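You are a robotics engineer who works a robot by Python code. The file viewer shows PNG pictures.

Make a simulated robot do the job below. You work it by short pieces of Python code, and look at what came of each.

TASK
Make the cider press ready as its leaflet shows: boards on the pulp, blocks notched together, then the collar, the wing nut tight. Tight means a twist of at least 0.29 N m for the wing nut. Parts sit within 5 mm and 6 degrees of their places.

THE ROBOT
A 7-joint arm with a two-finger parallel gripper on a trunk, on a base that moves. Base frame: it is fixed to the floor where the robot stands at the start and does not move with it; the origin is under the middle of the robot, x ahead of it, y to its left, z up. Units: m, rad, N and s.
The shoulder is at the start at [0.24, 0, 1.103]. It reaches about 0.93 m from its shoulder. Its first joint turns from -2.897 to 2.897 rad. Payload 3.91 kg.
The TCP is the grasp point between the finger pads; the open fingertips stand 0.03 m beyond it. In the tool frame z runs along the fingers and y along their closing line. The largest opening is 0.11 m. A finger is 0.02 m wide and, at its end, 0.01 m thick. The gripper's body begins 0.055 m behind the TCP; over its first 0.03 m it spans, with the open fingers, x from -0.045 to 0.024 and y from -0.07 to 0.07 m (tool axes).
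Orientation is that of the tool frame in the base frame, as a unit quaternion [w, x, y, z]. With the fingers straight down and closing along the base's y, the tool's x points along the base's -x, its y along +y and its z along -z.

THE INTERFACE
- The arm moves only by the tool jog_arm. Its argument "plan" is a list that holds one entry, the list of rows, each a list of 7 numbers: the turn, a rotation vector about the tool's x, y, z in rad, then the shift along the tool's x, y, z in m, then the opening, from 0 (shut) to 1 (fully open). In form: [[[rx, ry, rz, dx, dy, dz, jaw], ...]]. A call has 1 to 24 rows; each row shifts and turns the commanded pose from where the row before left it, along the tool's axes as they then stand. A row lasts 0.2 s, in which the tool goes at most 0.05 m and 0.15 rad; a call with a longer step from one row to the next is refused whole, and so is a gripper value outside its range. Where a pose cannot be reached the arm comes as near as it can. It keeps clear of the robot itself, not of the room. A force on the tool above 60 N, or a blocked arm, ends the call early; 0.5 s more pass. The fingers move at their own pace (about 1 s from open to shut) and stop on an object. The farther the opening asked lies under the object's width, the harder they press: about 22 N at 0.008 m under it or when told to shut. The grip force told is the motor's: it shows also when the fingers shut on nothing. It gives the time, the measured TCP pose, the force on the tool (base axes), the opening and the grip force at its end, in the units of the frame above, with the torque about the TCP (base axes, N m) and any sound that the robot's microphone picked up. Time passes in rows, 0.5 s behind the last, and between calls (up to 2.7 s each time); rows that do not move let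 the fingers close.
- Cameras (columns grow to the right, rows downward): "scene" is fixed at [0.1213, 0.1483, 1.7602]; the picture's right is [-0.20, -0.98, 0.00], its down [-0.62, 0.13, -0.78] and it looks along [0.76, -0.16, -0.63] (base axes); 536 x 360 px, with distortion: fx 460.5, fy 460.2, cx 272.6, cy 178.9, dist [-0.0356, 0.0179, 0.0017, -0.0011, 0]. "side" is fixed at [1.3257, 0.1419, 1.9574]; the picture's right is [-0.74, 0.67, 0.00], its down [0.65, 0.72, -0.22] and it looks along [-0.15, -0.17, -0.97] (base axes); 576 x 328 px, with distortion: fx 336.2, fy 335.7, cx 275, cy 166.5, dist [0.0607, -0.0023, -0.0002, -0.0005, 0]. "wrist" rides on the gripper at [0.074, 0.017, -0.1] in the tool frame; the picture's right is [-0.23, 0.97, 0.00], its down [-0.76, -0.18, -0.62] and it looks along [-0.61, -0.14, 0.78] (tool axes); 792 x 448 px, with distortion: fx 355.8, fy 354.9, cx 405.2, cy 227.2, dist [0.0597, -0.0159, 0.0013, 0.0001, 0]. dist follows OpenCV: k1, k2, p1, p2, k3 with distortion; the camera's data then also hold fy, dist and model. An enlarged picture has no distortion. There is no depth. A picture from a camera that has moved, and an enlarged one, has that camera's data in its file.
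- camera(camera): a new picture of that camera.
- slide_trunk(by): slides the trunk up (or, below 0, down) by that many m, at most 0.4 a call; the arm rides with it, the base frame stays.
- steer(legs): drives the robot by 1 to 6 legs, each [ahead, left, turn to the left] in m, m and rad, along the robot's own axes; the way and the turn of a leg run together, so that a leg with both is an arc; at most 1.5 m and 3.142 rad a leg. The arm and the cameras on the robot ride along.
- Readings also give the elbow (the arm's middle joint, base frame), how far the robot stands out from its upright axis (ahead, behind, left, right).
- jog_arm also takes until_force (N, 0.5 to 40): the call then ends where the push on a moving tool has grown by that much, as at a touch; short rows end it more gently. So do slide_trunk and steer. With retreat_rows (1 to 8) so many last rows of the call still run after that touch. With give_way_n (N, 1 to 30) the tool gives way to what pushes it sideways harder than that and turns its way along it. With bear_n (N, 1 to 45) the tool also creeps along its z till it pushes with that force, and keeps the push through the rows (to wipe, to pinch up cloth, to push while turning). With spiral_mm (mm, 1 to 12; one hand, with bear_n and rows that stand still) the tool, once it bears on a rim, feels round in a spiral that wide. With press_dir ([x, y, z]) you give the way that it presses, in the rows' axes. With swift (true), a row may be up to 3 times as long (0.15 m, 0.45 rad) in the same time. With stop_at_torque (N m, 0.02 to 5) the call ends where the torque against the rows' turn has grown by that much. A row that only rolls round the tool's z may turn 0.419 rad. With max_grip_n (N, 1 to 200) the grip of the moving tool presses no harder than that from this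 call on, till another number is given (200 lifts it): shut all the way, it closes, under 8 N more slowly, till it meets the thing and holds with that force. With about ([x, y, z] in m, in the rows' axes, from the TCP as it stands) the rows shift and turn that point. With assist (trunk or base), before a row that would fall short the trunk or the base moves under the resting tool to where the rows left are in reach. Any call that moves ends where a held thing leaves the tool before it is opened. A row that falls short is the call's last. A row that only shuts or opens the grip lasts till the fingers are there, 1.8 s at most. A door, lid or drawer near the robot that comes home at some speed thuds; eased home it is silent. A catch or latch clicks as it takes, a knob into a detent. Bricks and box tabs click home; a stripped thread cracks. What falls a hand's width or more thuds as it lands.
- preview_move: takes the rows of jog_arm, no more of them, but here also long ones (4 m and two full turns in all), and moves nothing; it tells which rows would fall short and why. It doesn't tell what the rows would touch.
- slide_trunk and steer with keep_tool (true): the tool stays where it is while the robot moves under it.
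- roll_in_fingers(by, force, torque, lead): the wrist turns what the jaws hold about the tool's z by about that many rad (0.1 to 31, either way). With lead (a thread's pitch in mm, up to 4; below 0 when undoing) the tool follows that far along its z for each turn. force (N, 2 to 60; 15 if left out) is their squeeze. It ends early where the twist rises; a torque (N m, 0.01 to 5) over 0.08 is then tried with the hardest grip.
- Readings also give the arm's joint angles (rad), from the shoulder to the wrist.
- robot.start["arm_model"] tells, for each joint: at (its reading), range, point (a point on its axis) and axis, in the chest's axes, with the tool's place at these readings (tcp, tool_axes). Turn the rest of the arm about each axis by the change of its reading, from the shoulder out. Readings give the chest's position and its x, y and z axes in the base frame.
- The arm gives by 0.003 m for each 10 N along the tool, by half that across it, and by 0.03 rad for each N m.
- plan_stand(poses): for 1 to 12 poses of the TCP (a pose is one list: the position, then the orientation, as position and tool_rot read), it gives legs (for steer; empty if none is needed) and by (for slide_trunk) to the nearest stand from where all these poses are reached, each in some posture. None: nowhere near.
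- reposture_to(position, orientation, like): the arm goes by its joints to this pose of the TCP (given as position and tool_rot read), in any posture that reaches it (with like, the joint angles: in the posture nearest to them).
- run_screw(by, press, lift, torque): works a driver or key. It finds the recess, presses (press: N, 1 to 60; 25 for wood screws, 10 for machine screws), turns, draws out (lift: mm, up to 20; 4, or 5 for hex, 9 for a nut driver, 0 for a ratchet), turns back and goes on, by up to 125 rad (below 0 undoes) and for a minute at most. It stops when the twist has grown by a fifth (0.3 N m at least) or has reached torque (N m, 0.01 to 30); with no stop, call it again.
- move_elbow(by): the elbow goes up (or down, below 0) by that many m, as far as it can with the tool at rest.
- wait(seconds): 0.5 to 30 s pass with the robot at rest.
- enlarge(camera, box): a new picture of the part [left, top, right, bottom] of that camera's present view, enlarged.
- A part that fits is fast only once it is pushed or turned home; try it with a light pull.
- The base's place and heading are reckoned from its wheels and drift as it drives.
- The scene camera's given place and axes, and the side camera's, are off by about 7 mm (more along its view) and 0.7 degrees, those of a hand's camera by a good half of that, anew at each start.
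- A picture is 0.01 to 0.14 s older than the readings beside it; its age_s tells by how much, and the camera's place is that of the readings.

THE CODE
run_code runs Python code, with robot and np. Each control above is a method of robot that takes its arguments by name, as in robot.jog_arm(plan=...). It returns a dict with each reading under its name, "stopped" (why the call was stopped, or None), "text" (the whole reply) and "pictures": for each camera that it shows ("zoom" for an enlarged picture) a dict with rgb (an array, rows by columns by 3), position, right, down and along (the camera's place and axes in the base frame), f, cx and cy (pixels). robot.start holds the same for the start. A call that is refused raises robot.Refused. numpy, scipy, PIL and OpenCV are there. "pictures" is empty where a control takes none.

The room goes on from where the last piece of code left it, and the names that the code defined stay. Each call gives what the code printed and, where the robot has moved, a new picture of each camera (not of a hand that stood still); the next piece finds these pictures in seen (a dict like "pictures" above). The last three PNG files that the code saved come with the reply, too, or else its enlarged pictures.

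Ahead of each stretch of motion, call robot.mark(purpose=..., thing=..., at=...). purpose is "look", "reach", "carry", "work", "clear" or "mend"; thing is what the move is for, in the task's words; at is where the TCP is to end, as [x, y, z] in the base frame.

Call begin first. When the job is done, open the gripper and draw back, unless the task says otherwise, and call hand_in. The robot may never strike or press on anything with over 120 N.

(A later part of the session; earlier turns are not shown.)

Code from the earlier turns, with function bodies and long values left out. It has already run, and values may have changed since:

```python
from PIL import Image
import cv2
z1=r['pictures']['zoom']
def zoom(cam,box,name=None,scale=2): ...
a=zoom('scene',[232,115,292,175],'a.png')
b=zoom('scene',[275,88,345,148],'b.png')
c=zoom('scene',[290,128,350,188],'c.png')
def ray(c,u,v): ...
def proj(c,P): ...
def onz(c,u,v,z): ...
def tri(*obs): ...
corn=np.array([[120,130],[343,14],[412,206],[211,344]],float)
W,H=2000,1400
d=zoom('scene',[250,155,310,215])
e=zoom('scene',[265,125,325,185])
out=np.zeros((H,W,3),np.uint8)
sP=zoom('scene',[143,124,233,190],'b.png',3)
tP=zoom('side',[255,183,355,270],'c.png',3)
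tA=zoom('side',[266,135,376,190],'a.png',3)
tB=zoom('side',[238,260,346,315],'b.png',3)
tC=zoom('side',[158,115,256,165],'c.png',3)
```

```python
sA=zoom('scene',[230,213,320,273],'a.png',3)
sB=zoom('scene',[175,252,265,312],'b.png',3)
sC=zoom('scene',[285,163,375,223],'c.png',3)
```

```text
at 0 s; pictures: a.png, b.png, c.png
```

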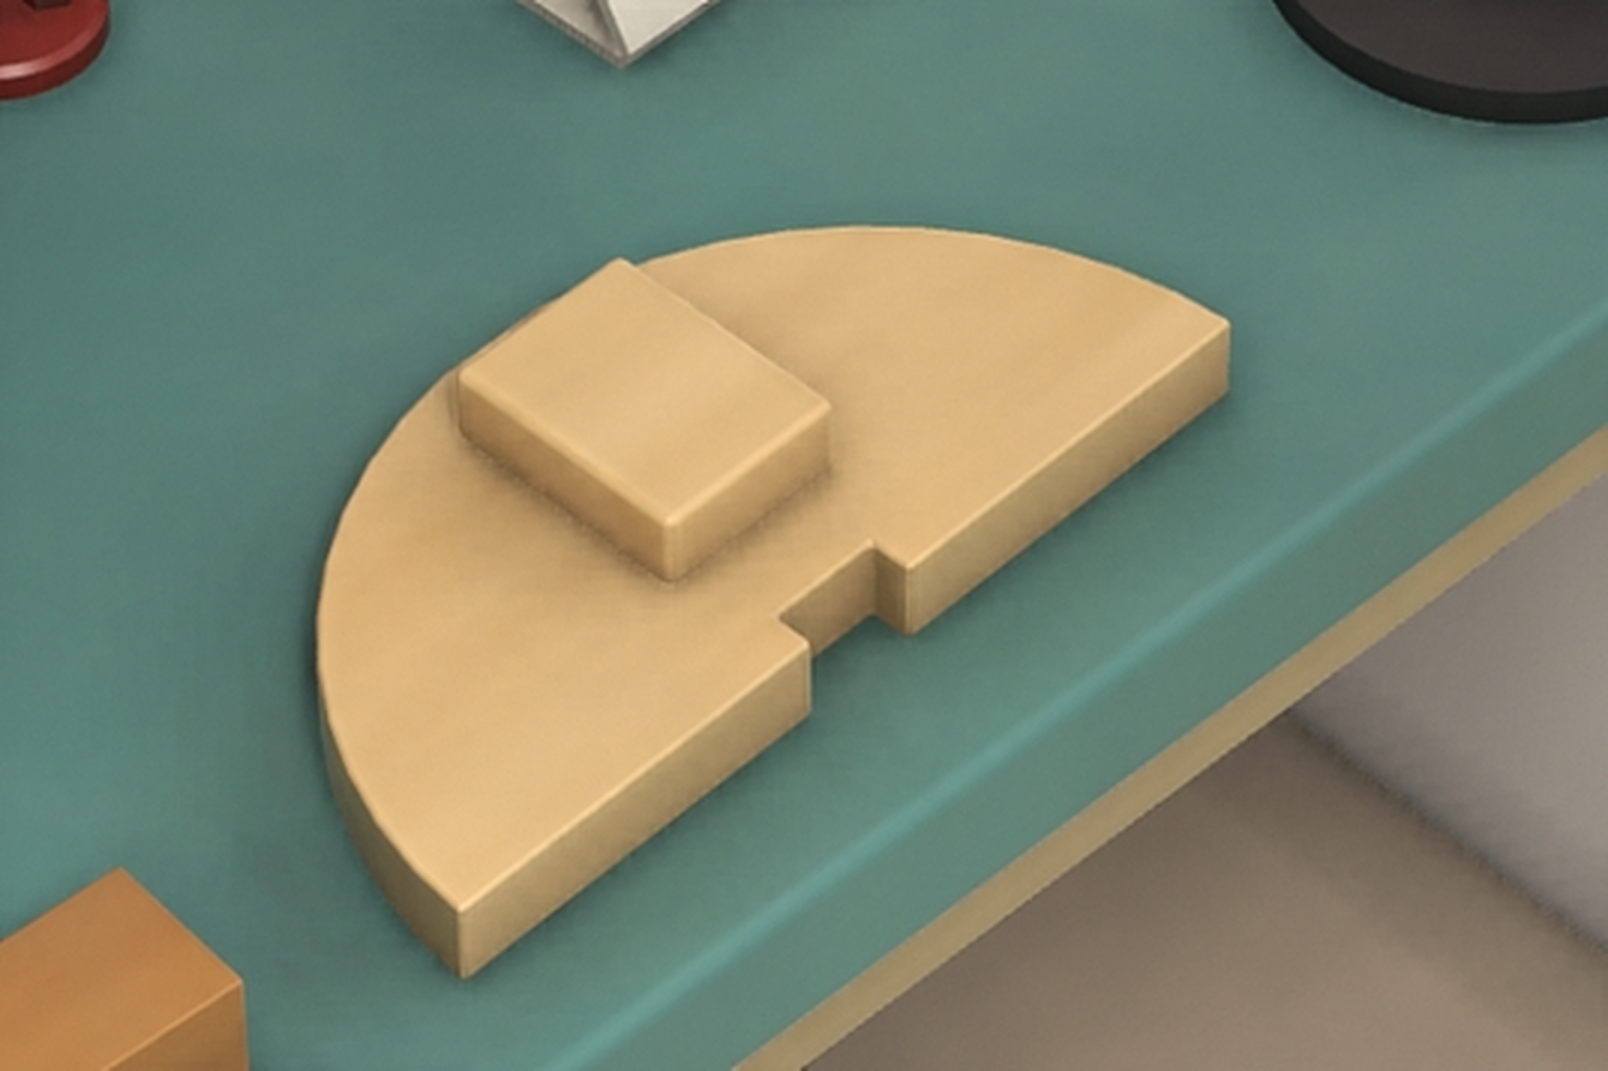

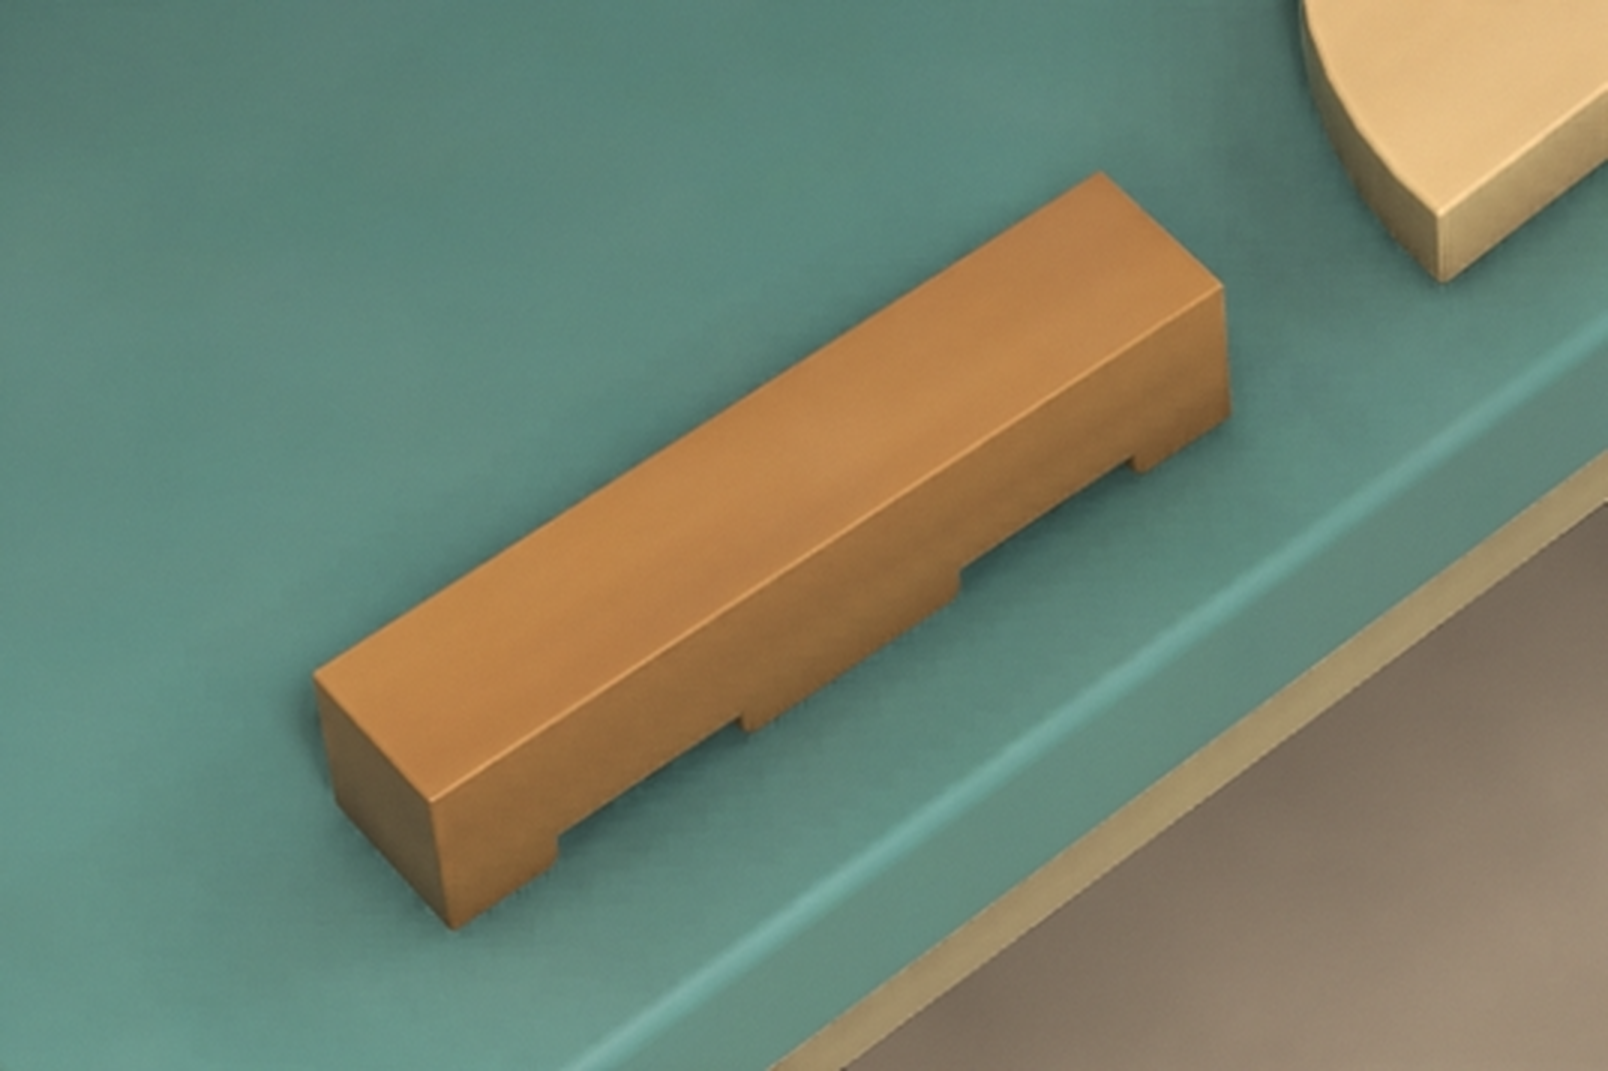

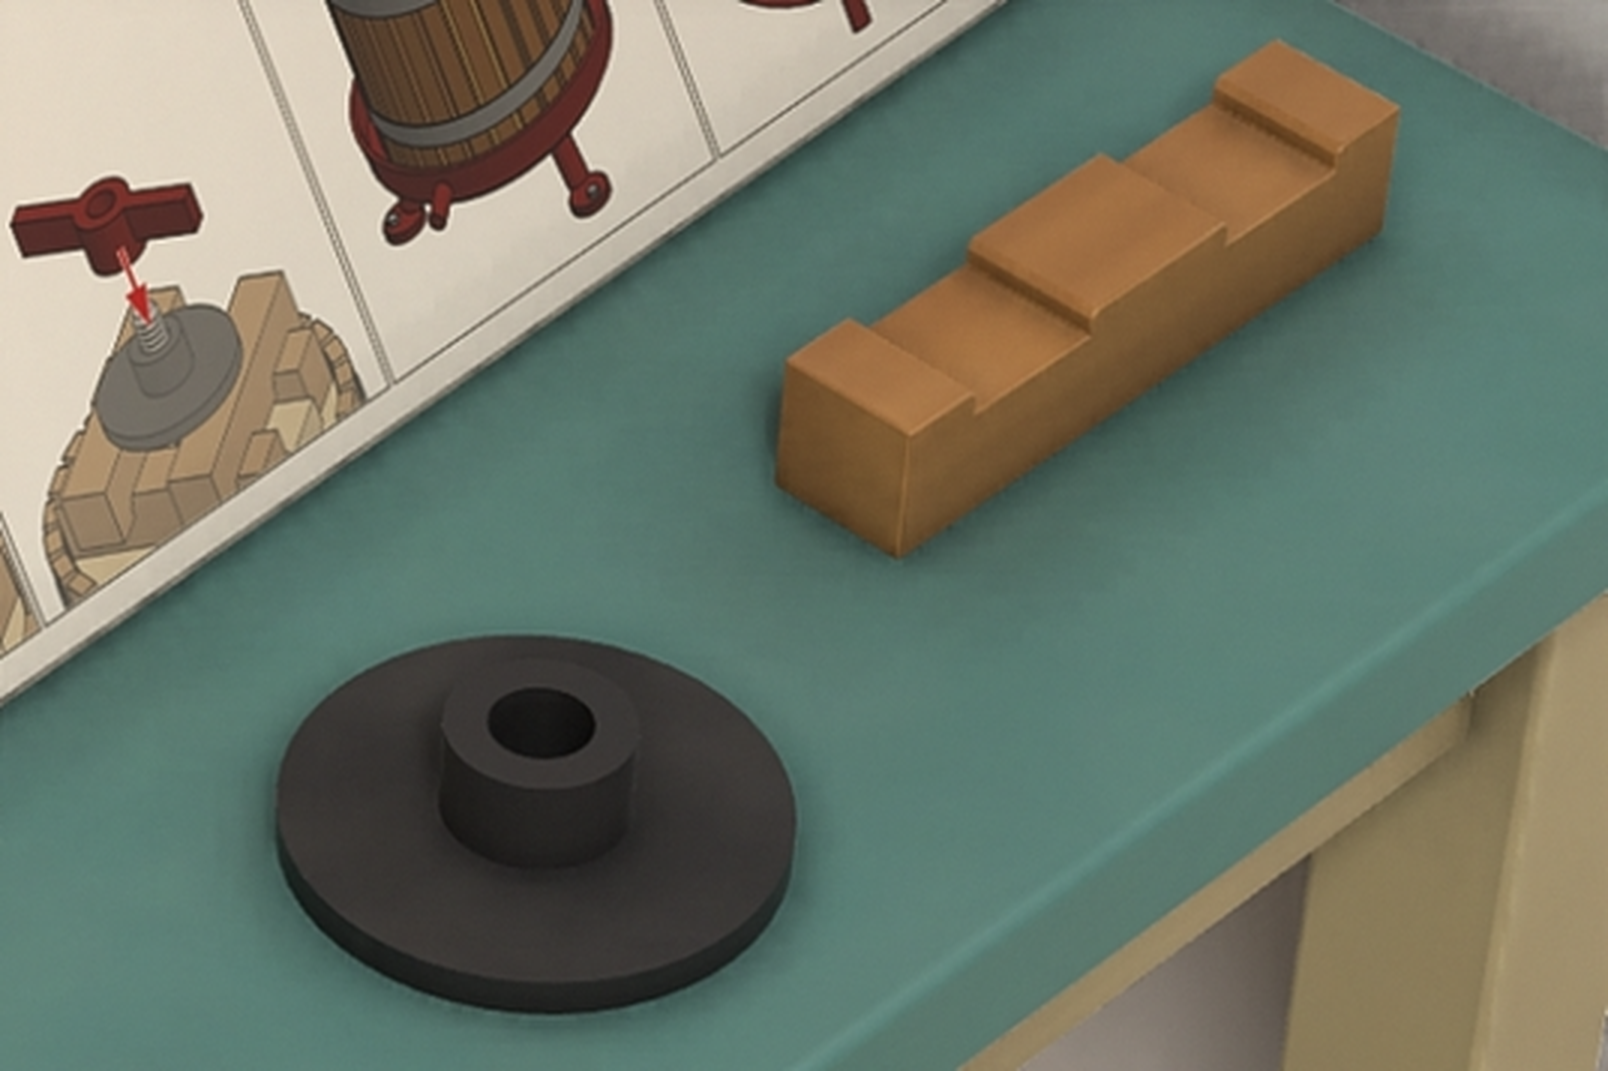

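```python
tD=zoom('side',[165,218,261,273],'a.png',3)
sD=zoom('scene',[100,220,190,280],'b.png',3)
sE=zoom('scene',[90,180,180,240],'c.png',3)
```

```text
at 0 s; pictures: a.png, b.png, c.png
```

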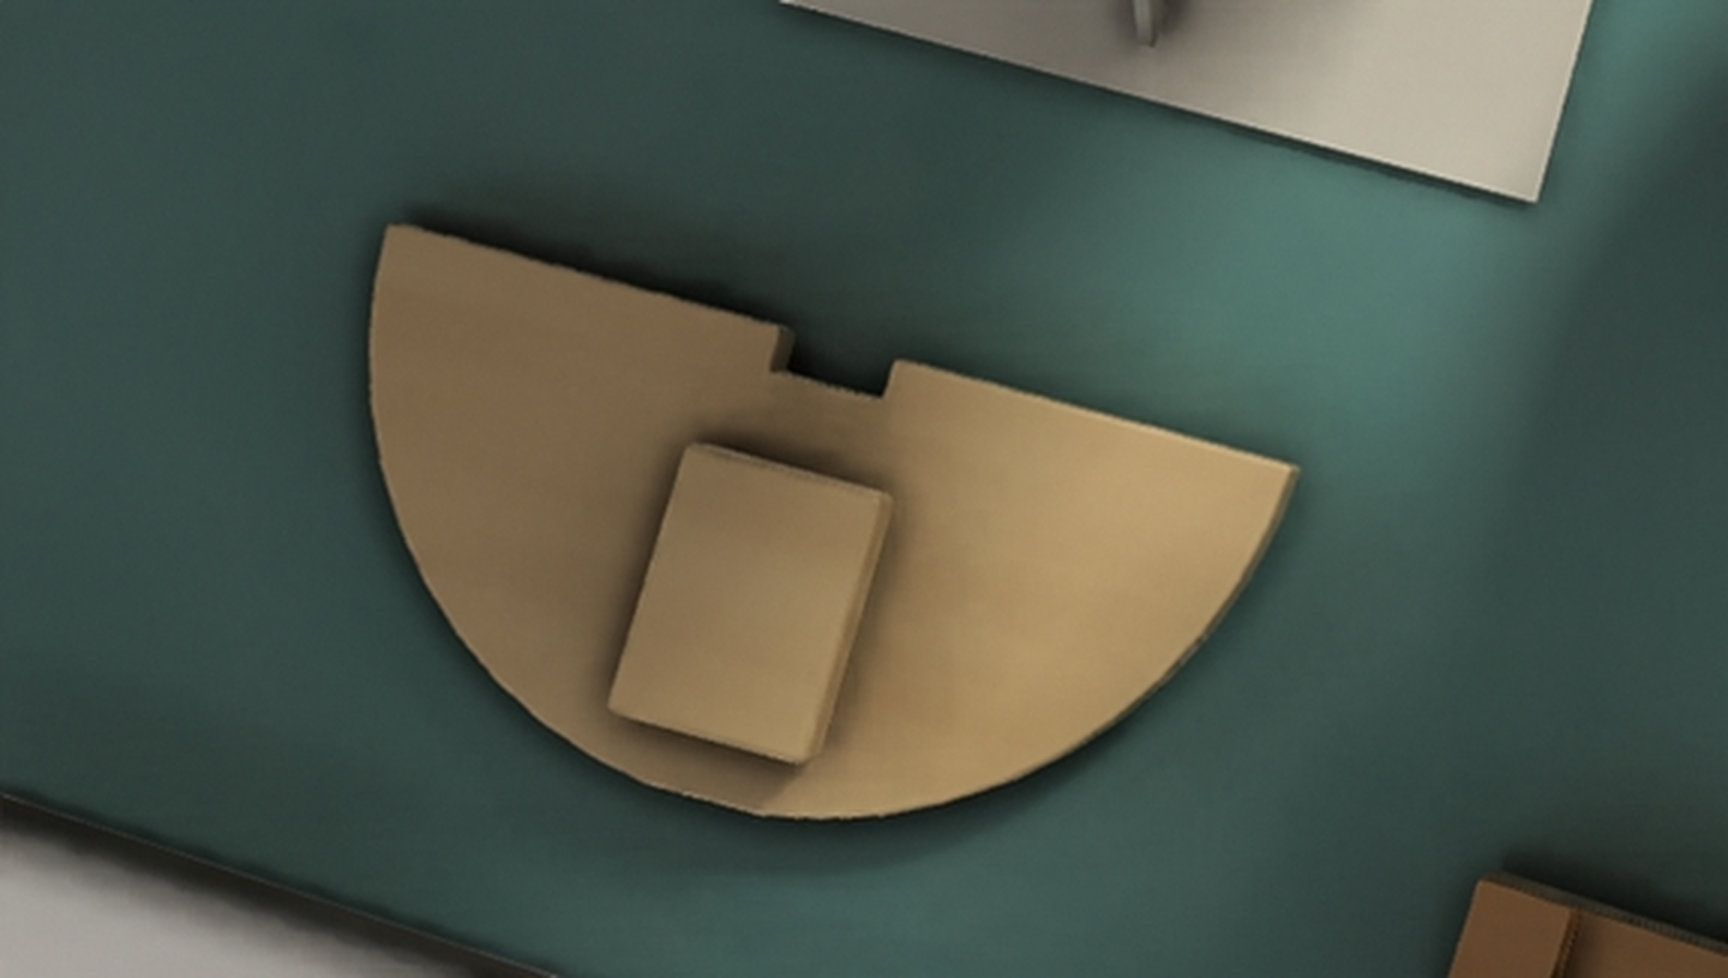

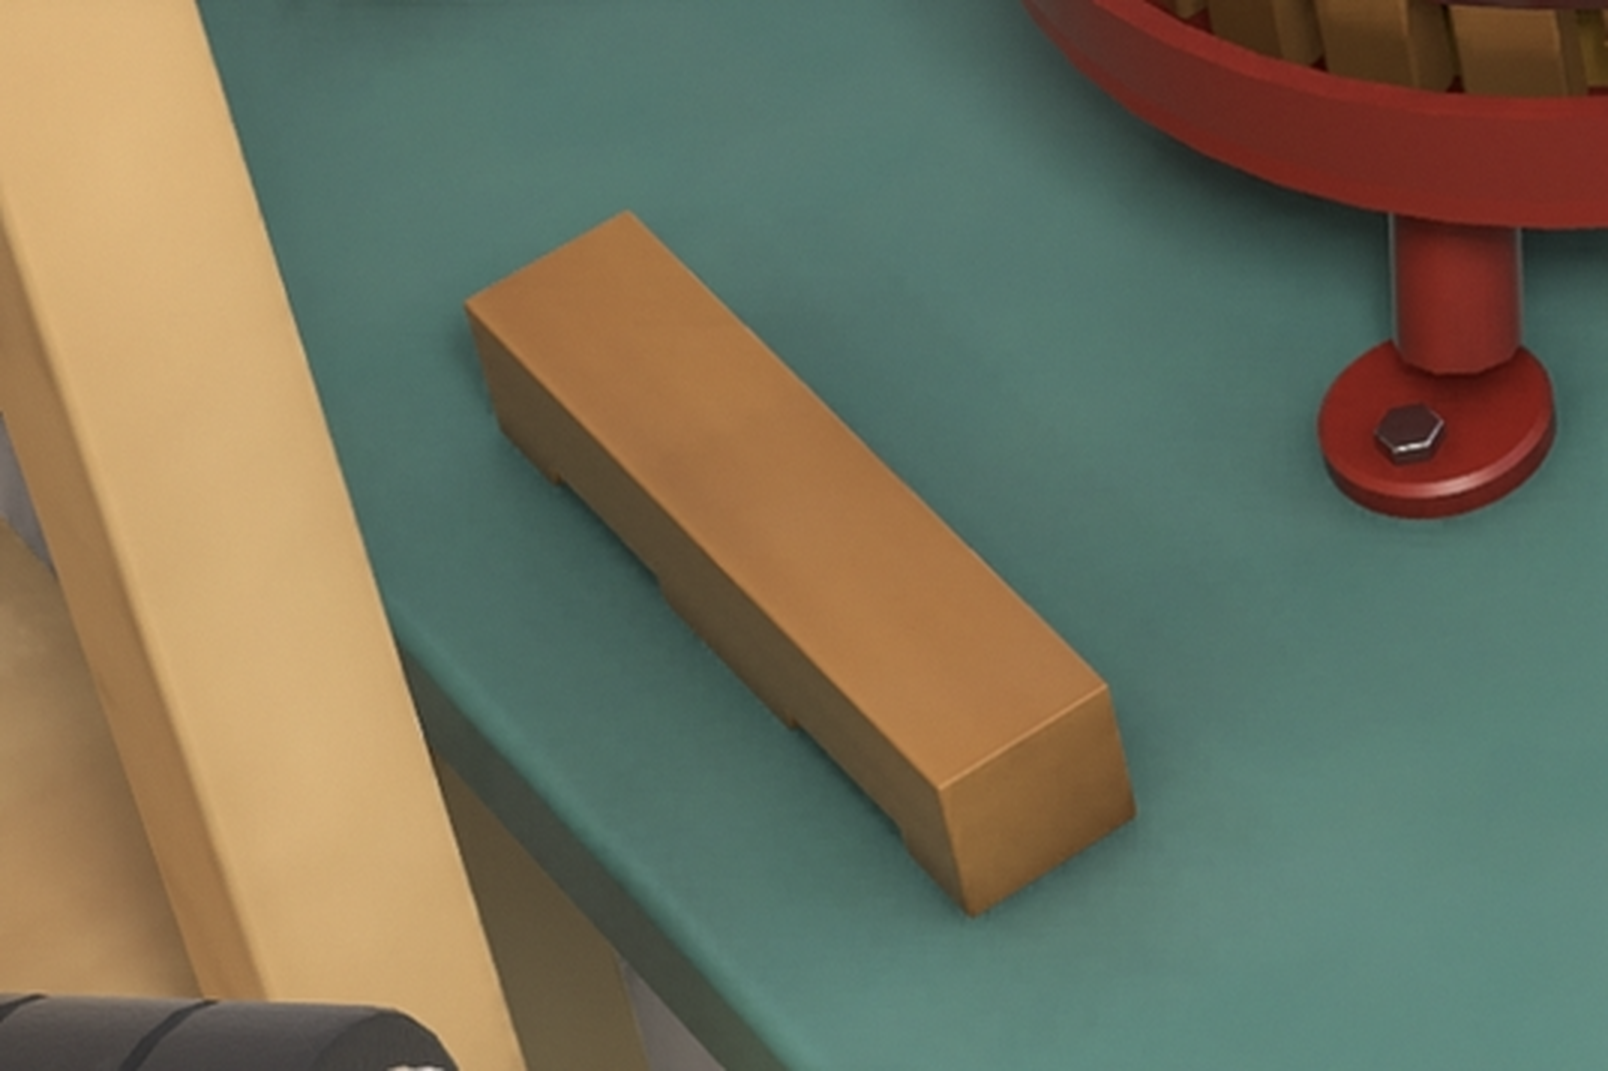

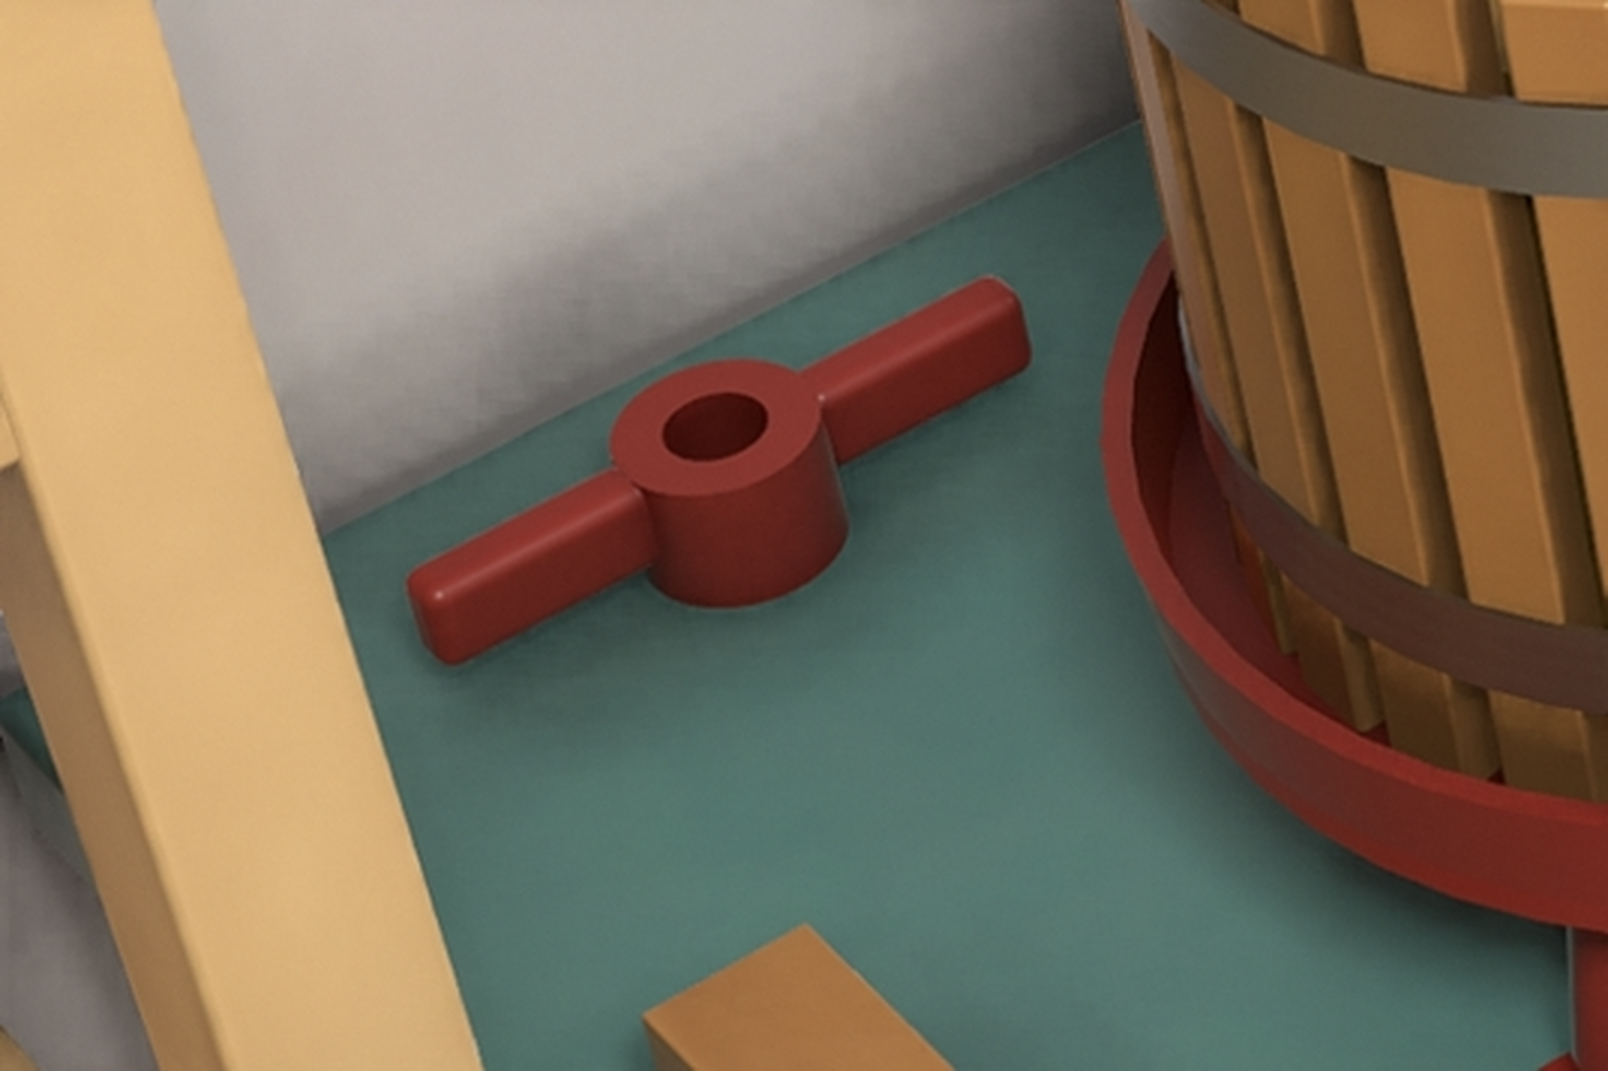

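```python
from scipy.optimize import least_squares
from scipy.spatial.transform import Rotation as Rot
def adj(c,p):
    R=Rot.from_rotvec(p[:3]).as_matrix(); d=dict(c)
    M=np.stack([c['right'],c['down'],c['along']],1); U,_,Vt=np.linalg.svd(M); M=R@U@Vt
    d['right'],d['down'],d['along']=M.T; d['position']=np.array(c['position'])+p[3:6]; return d
def px(U,s=3): return (np.array(U,float)+0.5)/s-0.5
O={ # name: (zgroup, xygroup, obs)
'sp':('sp','sp',[(sP,712,98),(tP,899,468)]),
'finF':('fin','finF',[(sP,533,362),(tP,774,797)]),
'finN':('fin','finN',[(sP,1041,734),(tP,950,195)]),
'A1':('bt','A1',[(sA,1229,322),(tA,71,173)]),'A2':('bt','A2',[(sA,459,909),(tA,830,369)]),
'A3':('bt','A3',[(sA,908,567),(tA,401,257)]),'A4':('bt','A4',[(sA,808,643),(tA,499,282)]),
'A5':('bt','A5',[(sA,873,540),(tA,394,290)]),'A6':('bt','A6',[(sA,778,618),(tA,491,316)]),
'A1b':('t','A1',[(sA,1229,390)]),'A2b':('t','A2',[(sA,463,979)]),'A3b':('t','A3',[(sA,910,634)]),
'Ah1':('ht','Ah1',[(sA,620,256),(tA,289,537)]),'Ah2':('ht','Ah2',[(sA,456,374),(tA,456,579)]),
'Ah3':('ht','Ah3',[(sA,670,524),(tA,507,372)]),'Ah4':('ht','Ah4',[(sA,834,404),(tA,345,331)]),
'U11':('k','U11',[(sB,1101,171),(tA,971,540)]),'U12':('k','U12',[(sB,1223,286),(tA,1011,418)]),
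'U13':('k','U13',[(sB,433,800),(tA,1632,626)]),'U14':('k','U14',[(sB,314,675),(tA,1594,751)]),
'U13b':('t','U13',[(sB,454,930)]),'U12b':('t','U12',[(sB,1231,412)]),'U14b':('t','U14',[(sB,336,803),(tA,1559,776)]),'U11b':('t','U11',[(tA,951,570)]),
'U21':('k','U21',[(sD,627,210),(tP,1329,891)]),'U22':('k','U22',[(sD,465,303),(tP,1431,921)]),
'U23':('k','U23',[(sD,941,790),(tP,1545,441)]),'U24':('k','U24',[(sD,1107,684),(tP,1447,413)]),
'U23b':('t','U23',[(sD,973,917)]),'U24b':('t','U24',[(sD,1137,812)]),
'L11':('k','L11',[(sC,1279,40),(tC,136,344)]),'L12':('k','L12',[(sC,1399,106),(tC,191,209)]),
'L13':('k','L13',[(sC,908,435),(tC,858,411)]),'L14':('k','L14',[(sC,787,361),(tC,810,547)]),
'L13b':('t','L13',[(sC,899,558),(tC,887,459)]),'L14b':('t','L14',[(sC,777,484),(tC,835,591)]),'L12b':('t','L12',[(sC,1383,233)]),
'col':('col','col',[(sC,541,722),(tC,1362,543)]),'nut':('nut','nut',[(sE,715,427),(tB,1315,628)]),
'L21':('k','L21',[(tB,159,174)]),'L22':('k','L22',[(tB,838,396)]),'L23':('k','L23',[(tB,797,547)]),'L24':('k','L24',[(tB,111,323)]),
'B1':('bt','B1',[(tD,387,224)]),'B2':('bt','B2',[(tD,1293,467)]),'B3':('bt','B3',[(tD,779,327)]),'B4':('bt','B4',[(tD,895,360)]),
'Bh1':('ht','Bh1',[(tD,686,444)]),'Bh2':('ht','Bh2',[(tD,884,496)]),'Bh3':('ht','Bh3',[(tD,808,766)]),'Bh4':('ht','Bh4',[(tD,606,711)]),
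}
zg=sorted({v[0] for v in O.values()}); xg=sorted({v[1] for v in O.values()})
def isscene(c): return abs(c['along'][2]+0.6289)<0.01
def unpack(x):
    Z=dict(zip(zg,x[12:12+len(zg)])); XY=dict(zip(xg,x[12+len(zg):].reshape(-1,2))); return Z,XY
def res(x):
    Z,XY=unpack(x); r=[]
    cache={}
    for n,(a_,b_,obs) in O.items():
        P=np.r_[XY[b_],Z[a_]]
        for c_,u,v in obs:
            if id(c_) not in cache: cache[id(c_)]=adj(c_,x[:6] if isscene(c_) else x[6:12])
            r+=list((proj(cache[id(c_)],P)[0]-px([u,v]))/0.6)
    r+=list(x[0:3]/0.007)+list(x[3:6]/0.005)+list(x[6:9]/0.007)+list(x[9:12]/0.005)
    return np.array(r)
for n in ['sp','A1','U13','L13','L13b','nut','col']:
    print(n,tri(*[(c_,*px([u,v])) for c_,u,v in O[n][2]]))
x0=np.r_[np.zeros(12),np.full(len(zg),0.8),np.tile([1.2,0.1],len(xg))]
s=least_squares(res,x0); Z,XY=unpack(s.x); print(s.x[:12],np.sqrt(np.mean(s.fun**2)),abs(s.fun).max()); print(Z)
for k,v in XY.items(): print(k,v)
pS,pT=s.x[:6].copy(),s.x[6:12].copy()
```

```text
sp (array([1.2288, 0.1692, 1.0626]), [0.0058658178219716086, 0.005865817821971692])
A1 (array([ 1.0903, -0.1407,  0.7397]), [0.005235114036272054, 0.005235114036272115])
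U13 (array([0.8954, 0.1838, 0.7515]), [0.002672570745317561, 0.0026725707453174262])
L13 (array([ 1.2523, -0.3132,  0.7553]), [0.007320873600763715, 0.007320873600763903])
L13b (array([ 1.2525, -0.3137,  0.7236]), [0.006594347627841197, 0.006594347627841096])
nut (array([1.3269, 0.3773, 0.7369]), [0.004474137070248433, 0.004474137070248371])
col (array([ 1.1916, -0.2227,  0.7509]), [0.006304500361185174, 0.006304500361185187])
[ 0.0045 -0.0121 -0.0095 -0.0001 -0.0023  0.0006  0.0002  0.005   0.004
  0.0001  0.0023 -0.0006] 0.44890331149319646 1.728074786547443
{'bt': np.float64(0.760821580592272), 'col': np.float64(0.7714536336494109), 'fin': np.float64(0.9906757052661432), 'ht': np.float64(0.7760570161785532), 'k': np.float64(0.7747315060128138), 'nut': np.float64(0.771119955739681), 'sp': np.float64(1.0832607169239257), 't': np.float64(0.7440830916377152)}
A1 [ 1.0891 -0.1397]
A2 [0.9883 0.0139]
A3 [ 1.0452 -0.0729]
A4 [ 1.032  -0.0528]
A5 [ 1.052  -0.0682]
A6 [ 1.0387 -0.0488]
Ah1 [ 1.1125 -0.0378]
Ah2 [ 1.0907 -0.0052]
Ah3 [ 1.049  -0.0333]
Ah4 [ 1.0701 -0.0656]
B1 [ 1.5201 -0.0945]
B2 [1.4178 0.0589]
B3 [ 1.4754 -0.0282]
B4 [ 1.4625 -0.0082]
Bh1 [ 1.5007 -0.0208]
Bh2 [1.4785 0.012 ]
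Bh3 [1.5209 0.041 ]
Bh4 [1.5432 0.0076]
L11 [ 1.3517 -0.4224]
L12 [ 1.325  -0.4381]
L13 [ 1.2491 -0.3109]
L14 [ 1.2754 -0.2951]
L21 [1.4394 0.1415]
L22 [1.363 0.269]
L23 [1.3893 0.2853]
L24 [1.4663 0.1574]
U11 [0.9962 0.0664]
U12 [0.9691 0.0515]
U13 [0.8974 0.1809]
U14 [0.9243 0.1961]
U21 [1.1809 0.3494]
U22 [1.1642 0.3757]
U23 [1.0376 0.2986]
U24 [1.0543 0.2723]
col [ 1.189  -0.2209]
finF [1.2937 0.2053]
finN [1.1596 0.1252]
nut [1.3203 0.3687]
sp [1.2267 0.165 ]
at 0 s; pictures: none, as the robot has not moved
```

```python
S0=robot.start['pictures']['scene']; T0=robot.start['pictures']['side']
Image.fromarray(S0['rgb']).resize((536*3,360*3),Image.LANCZOS).save('a.png')
Image.fromarray(T0['rgb']).resize((576*3,328*3),Image.LANCZOS).save('b.png')
tR=zoom('side',[340,0,576,135],'c.png',3)
th=np.arctan2(*(XY['finF']-XY['finN'])[::-1]); print(np.degrees(th))
Ru=np.array([[np.cos(th),np.sin(th)],[-np.sin(th),np.cos(th)]])
def uv(p): return Ru@(np.array(p)[:2]-XY['sp'])
for k,v in XY.items(): print(k,uv(v))
print('robot',uv([0,0]))
```

```text
30.84277746299228
A1 [-0.2744 -0.191 ]
A2 [-0.2822 -0.0075]
A3 [-0.2778 -0.1112]
A4 [-0.2789 -0.0872]
A5 [-0.2696 -0.1106]
A6 [-0.2711 -0.0872]
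Ah1 [-0.202  -0.1155]
Ah2 [-0.204  -0.0764]
Ah3 [-0.2543 -0.0791]
Ah4 [-0.2527 -0.1177]
B1 [ 0.1188 -0.3733]
B2 [ 0.1096 -0.189 ]
B3 [ 0.1144 -0.2933]
B4 [ 0.1136 -0.2696]
Bh1 [ 0.14   -0.2999]
Bh2 [ 0.1377 -0.2604]
Bh3 [ 0.189  -0.2573]
Bh4 [ 0.191  -0.2973]
L11 [-0.1939 -0.5684]
L12 [-0.2248 -0.5682]
L13 [-0.2248 -0.42  ]
L14 [-0.1941 -0.42  ]
L21 [ 0.1705 -0.1293]
L22 [0.1703 0.0194]
L23 [0.2013 0.0199]
L24 [ 0.2018 -0.1294]
U11 [-0.2485  0.0336]
U12 [-0.2794  0.0346]
U13 [-0.2746  0.1825]
U14 [-0.2437  0.1818]
U21 [0.0552 0.1818]
U22 [0.0544 0.213 ]
U23 [-0.0939  0.2117]
U24 [-0.0931  0.1806]
col [-0.2302 -0.312 ]
finF [0.0782 0.0002]
finN [-0.078   0.0002]
nut [0.1847 0.1269]
sp [0. 0.]
robot [-1.1379  0.4873]
at 0 s; pictures: a.png, b.png, c.png
```

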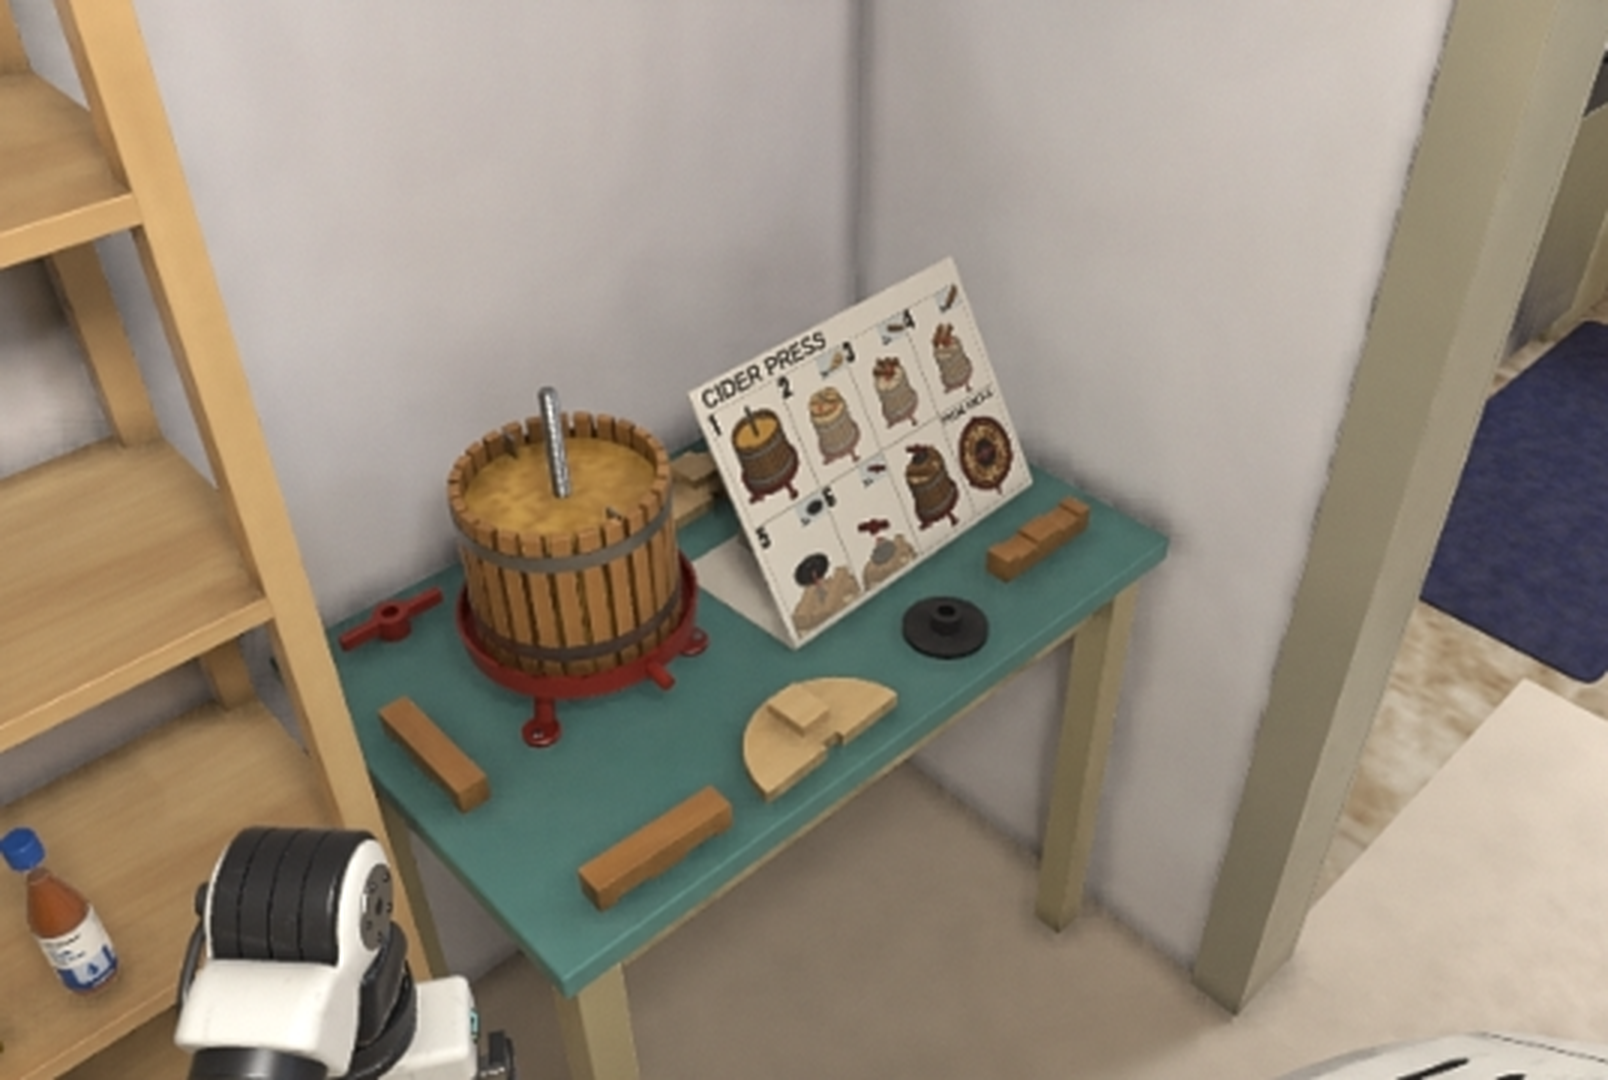

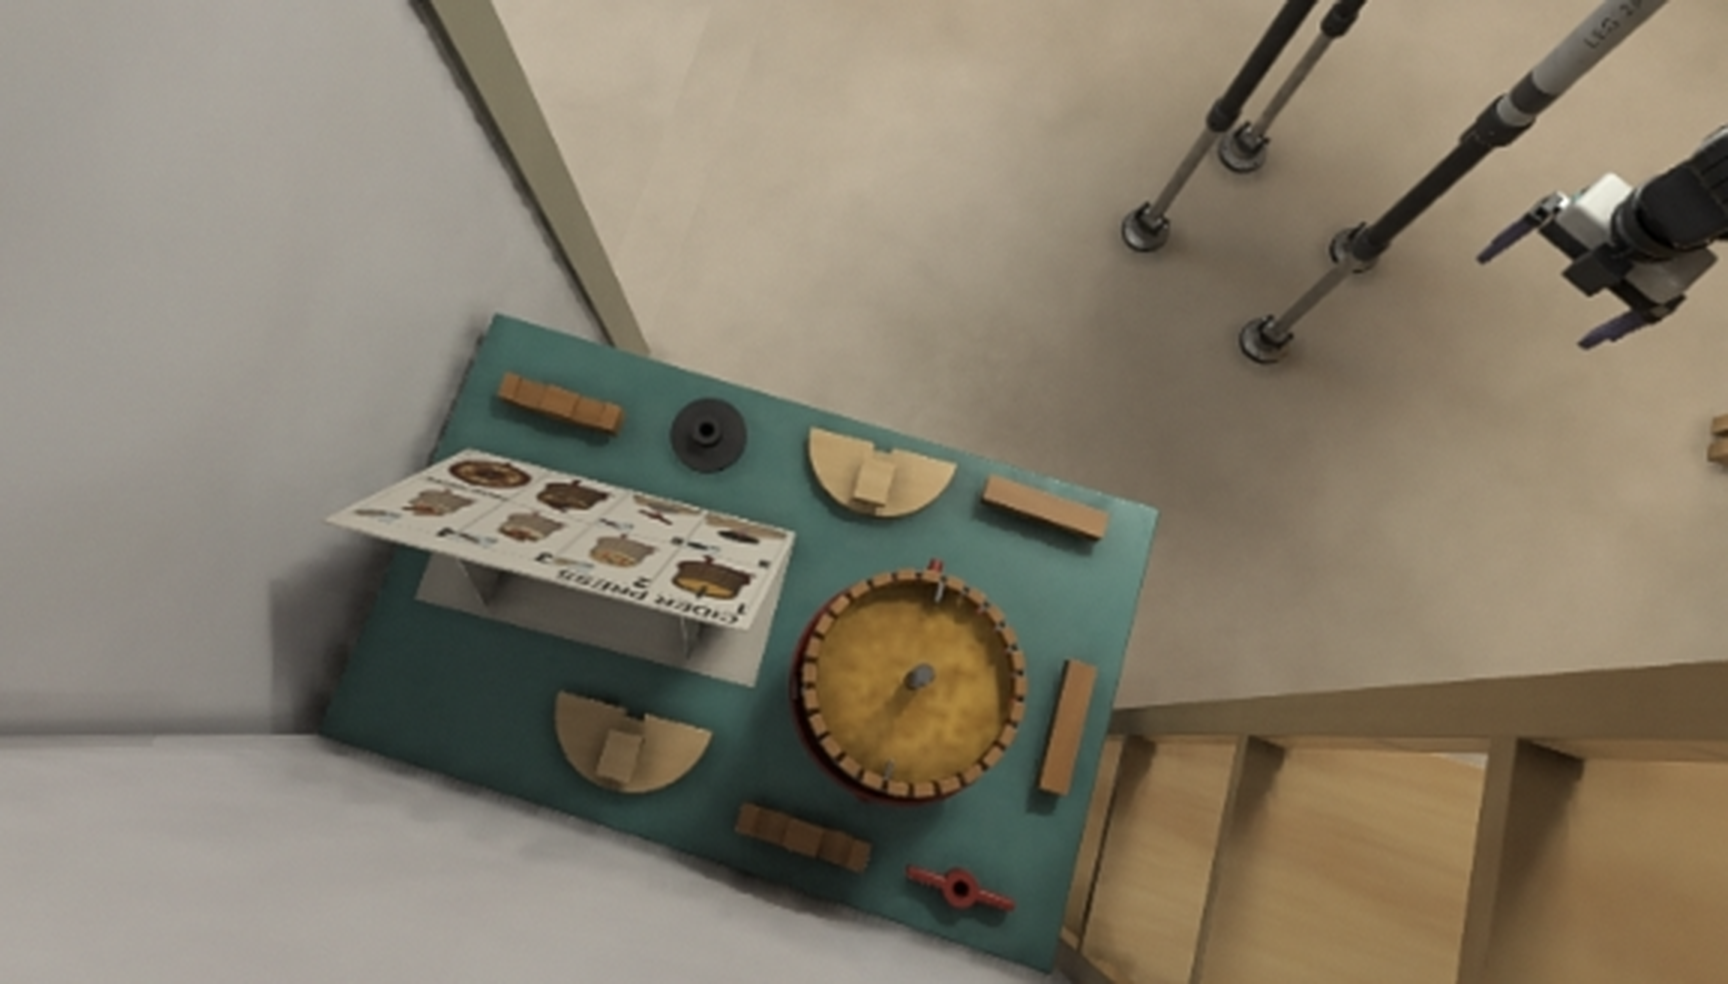

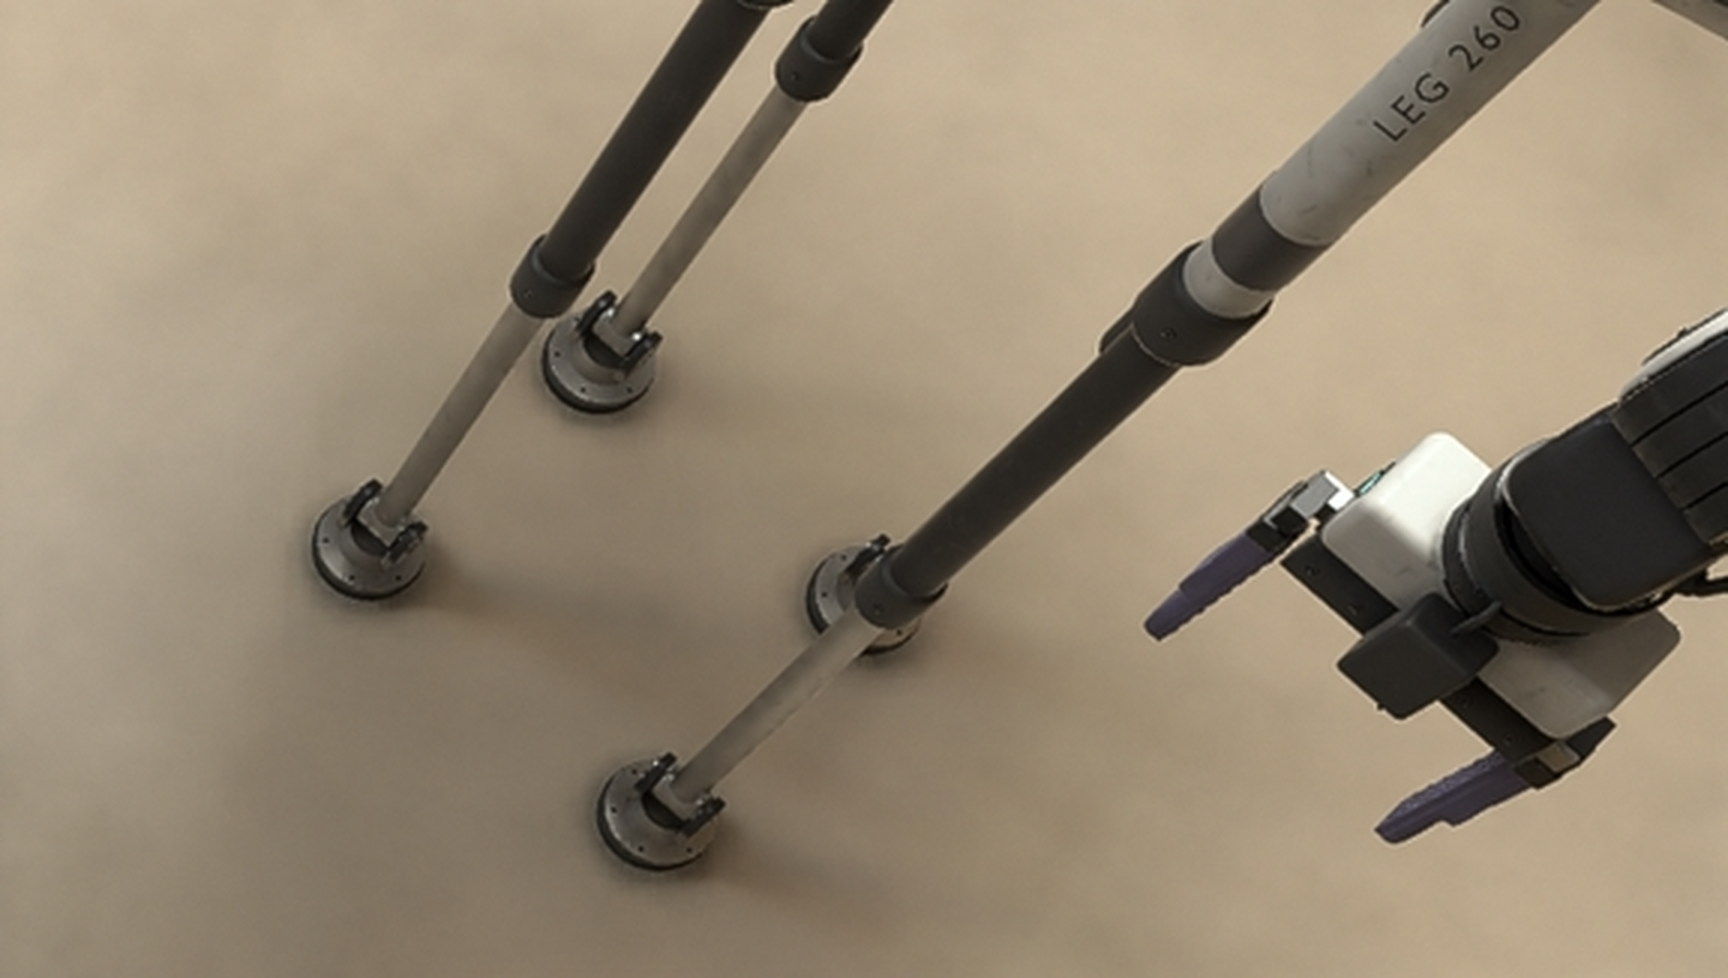

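```python
def A_(c): return adj(c,pS if isscene(c) else pT)
def uvz(p): return np.r_[uv(p),p[2]]
Sa,Ta=A_(S0),A_(T0)
zt=Z['t']
for n,p in dict(fr=(497,314),fl=(1158,510),bl=(1050,972),br=(322,735)).items(): print('table',n,uvz(onz(Ta,*px(p),zt)))
for n,p in dict(a=(1143,232),b=(1243,152),c=(1264,342),d=(1355,250)).items(): print('foot',n,onz(Ta,*px(p),0.01))
for n,(p,q) in dict(TL=((689,392),(750,628)),TR=((950,257),(325,520)),BR=((1032,484),(466,449)),BL=((796,648),(795,531))).items():
    P,e_=tri((Sa,*px(p)),(Ta,*px(q))); print('leaf',n,uvz(P),e_)
for n,p in dict(a=(1235,1015),b=(1193,985),c=(1290,955),w=(1100,905)).items(): print('door',n,uvz(onz(Sa,*px(p),0)))
# shelf post: vertical edge from two planes
def vplane(c,p,q):
    o,d1=ray(c,*px(p)); _,d2=ray(c,*px(q)); n=np.cross(d1,d2); n/=np.linalg.norm(n); return n,n@o
n1,c1=vplane(Sa,(124,0),(430,975)); n2,c2=vplane(Ta,(1115,708),(1728,660)); n3,c3=vplane(Ta,(1115,735),(1728,738))
for nn,cc in [(n2,c2),(n3,c3)]:
  for z in (0.3,1.0,1.6): print('post',uvz(np.linalg.solve([n1,nn,[0,0,1]],[c1,cc,z])))
for n,p in dict(a=(1712,420),b=(1712,458)).items(): print('x',n,uvz(onz(Ta,*px(p),0)))
# fingertips check
for p in [(1152,634),(1385,836)]: print('tip',onz(A_(tR),*px(p),1.028))
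print(proj(A_(tR),[[0.5304,0.2991-0.06,1.028],[0.5304,0.2991+0.06,1.028]])*3+1)
sG=zoom('scene',[40,265,185,360],'a.png',3)
tG=zoom('side',[478,35,576,125],'b.png',3)
```

```text
table fr [-0.3028 -0.6223  0.7441]
table fl [-0.3063  0.2432  0.7441]
table bl [0.2389 0.2461 0.7441]
table br [ 0.243  -0.6179  0.7441]
foot a [ 0.1395 -0.1779  0.01  ]
foot b [-0.1463 -0.1669  0.01  ]
foot c [0.1333 0.1572 0.01  ]
foot d [-0.1507  0.1418  0.01  ]
leaf TL [ 0.002  -0.1619  1.01  ] [0.0001594055310173192, 0.00015940553101731472]
leaf TR [ 0.0241 -0.5765  1.0079] [0.0007684779537141111, 0.0007684779537141432]
leaf BR [-0.1223 -0.5898  0.7461] [0.00245692834692148, 0.002456928346921636]
leaf BL [-0.145  -0.171   0.7509] [0.002022921001495719, 0.0020229210014957267]
door a [-0.5417 -0.6409  0.    ]
door b [-0.471  -0.6385  0.    ]
door c [-0.5411 -0.786   0.    ]
door w [-0.2892 -0.6527  0.    ]
post [-0.0716  0.2792  0.3   ]
post [-0.0722  0.2822  1.    ]
post [-0.0727  0.2847  1.6   ]
post [-0.0316  0.2673  0.3   ]
post [-0.0339  0.2707  1.    ]
post [-0.0359  0.2737  1.6   ]
x a [-1.0352  1.4055  0.    ]
x b [-0.9574  1.4148  0.    ]
tip [0.5438 0.2319 1.028 ]
tip [0.5416 0.3518 1.028 ]
[[1186.7168  626.1551]
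 [1416.9021  831.2732]]
at 0 s; pictures: a.png, b.png
```

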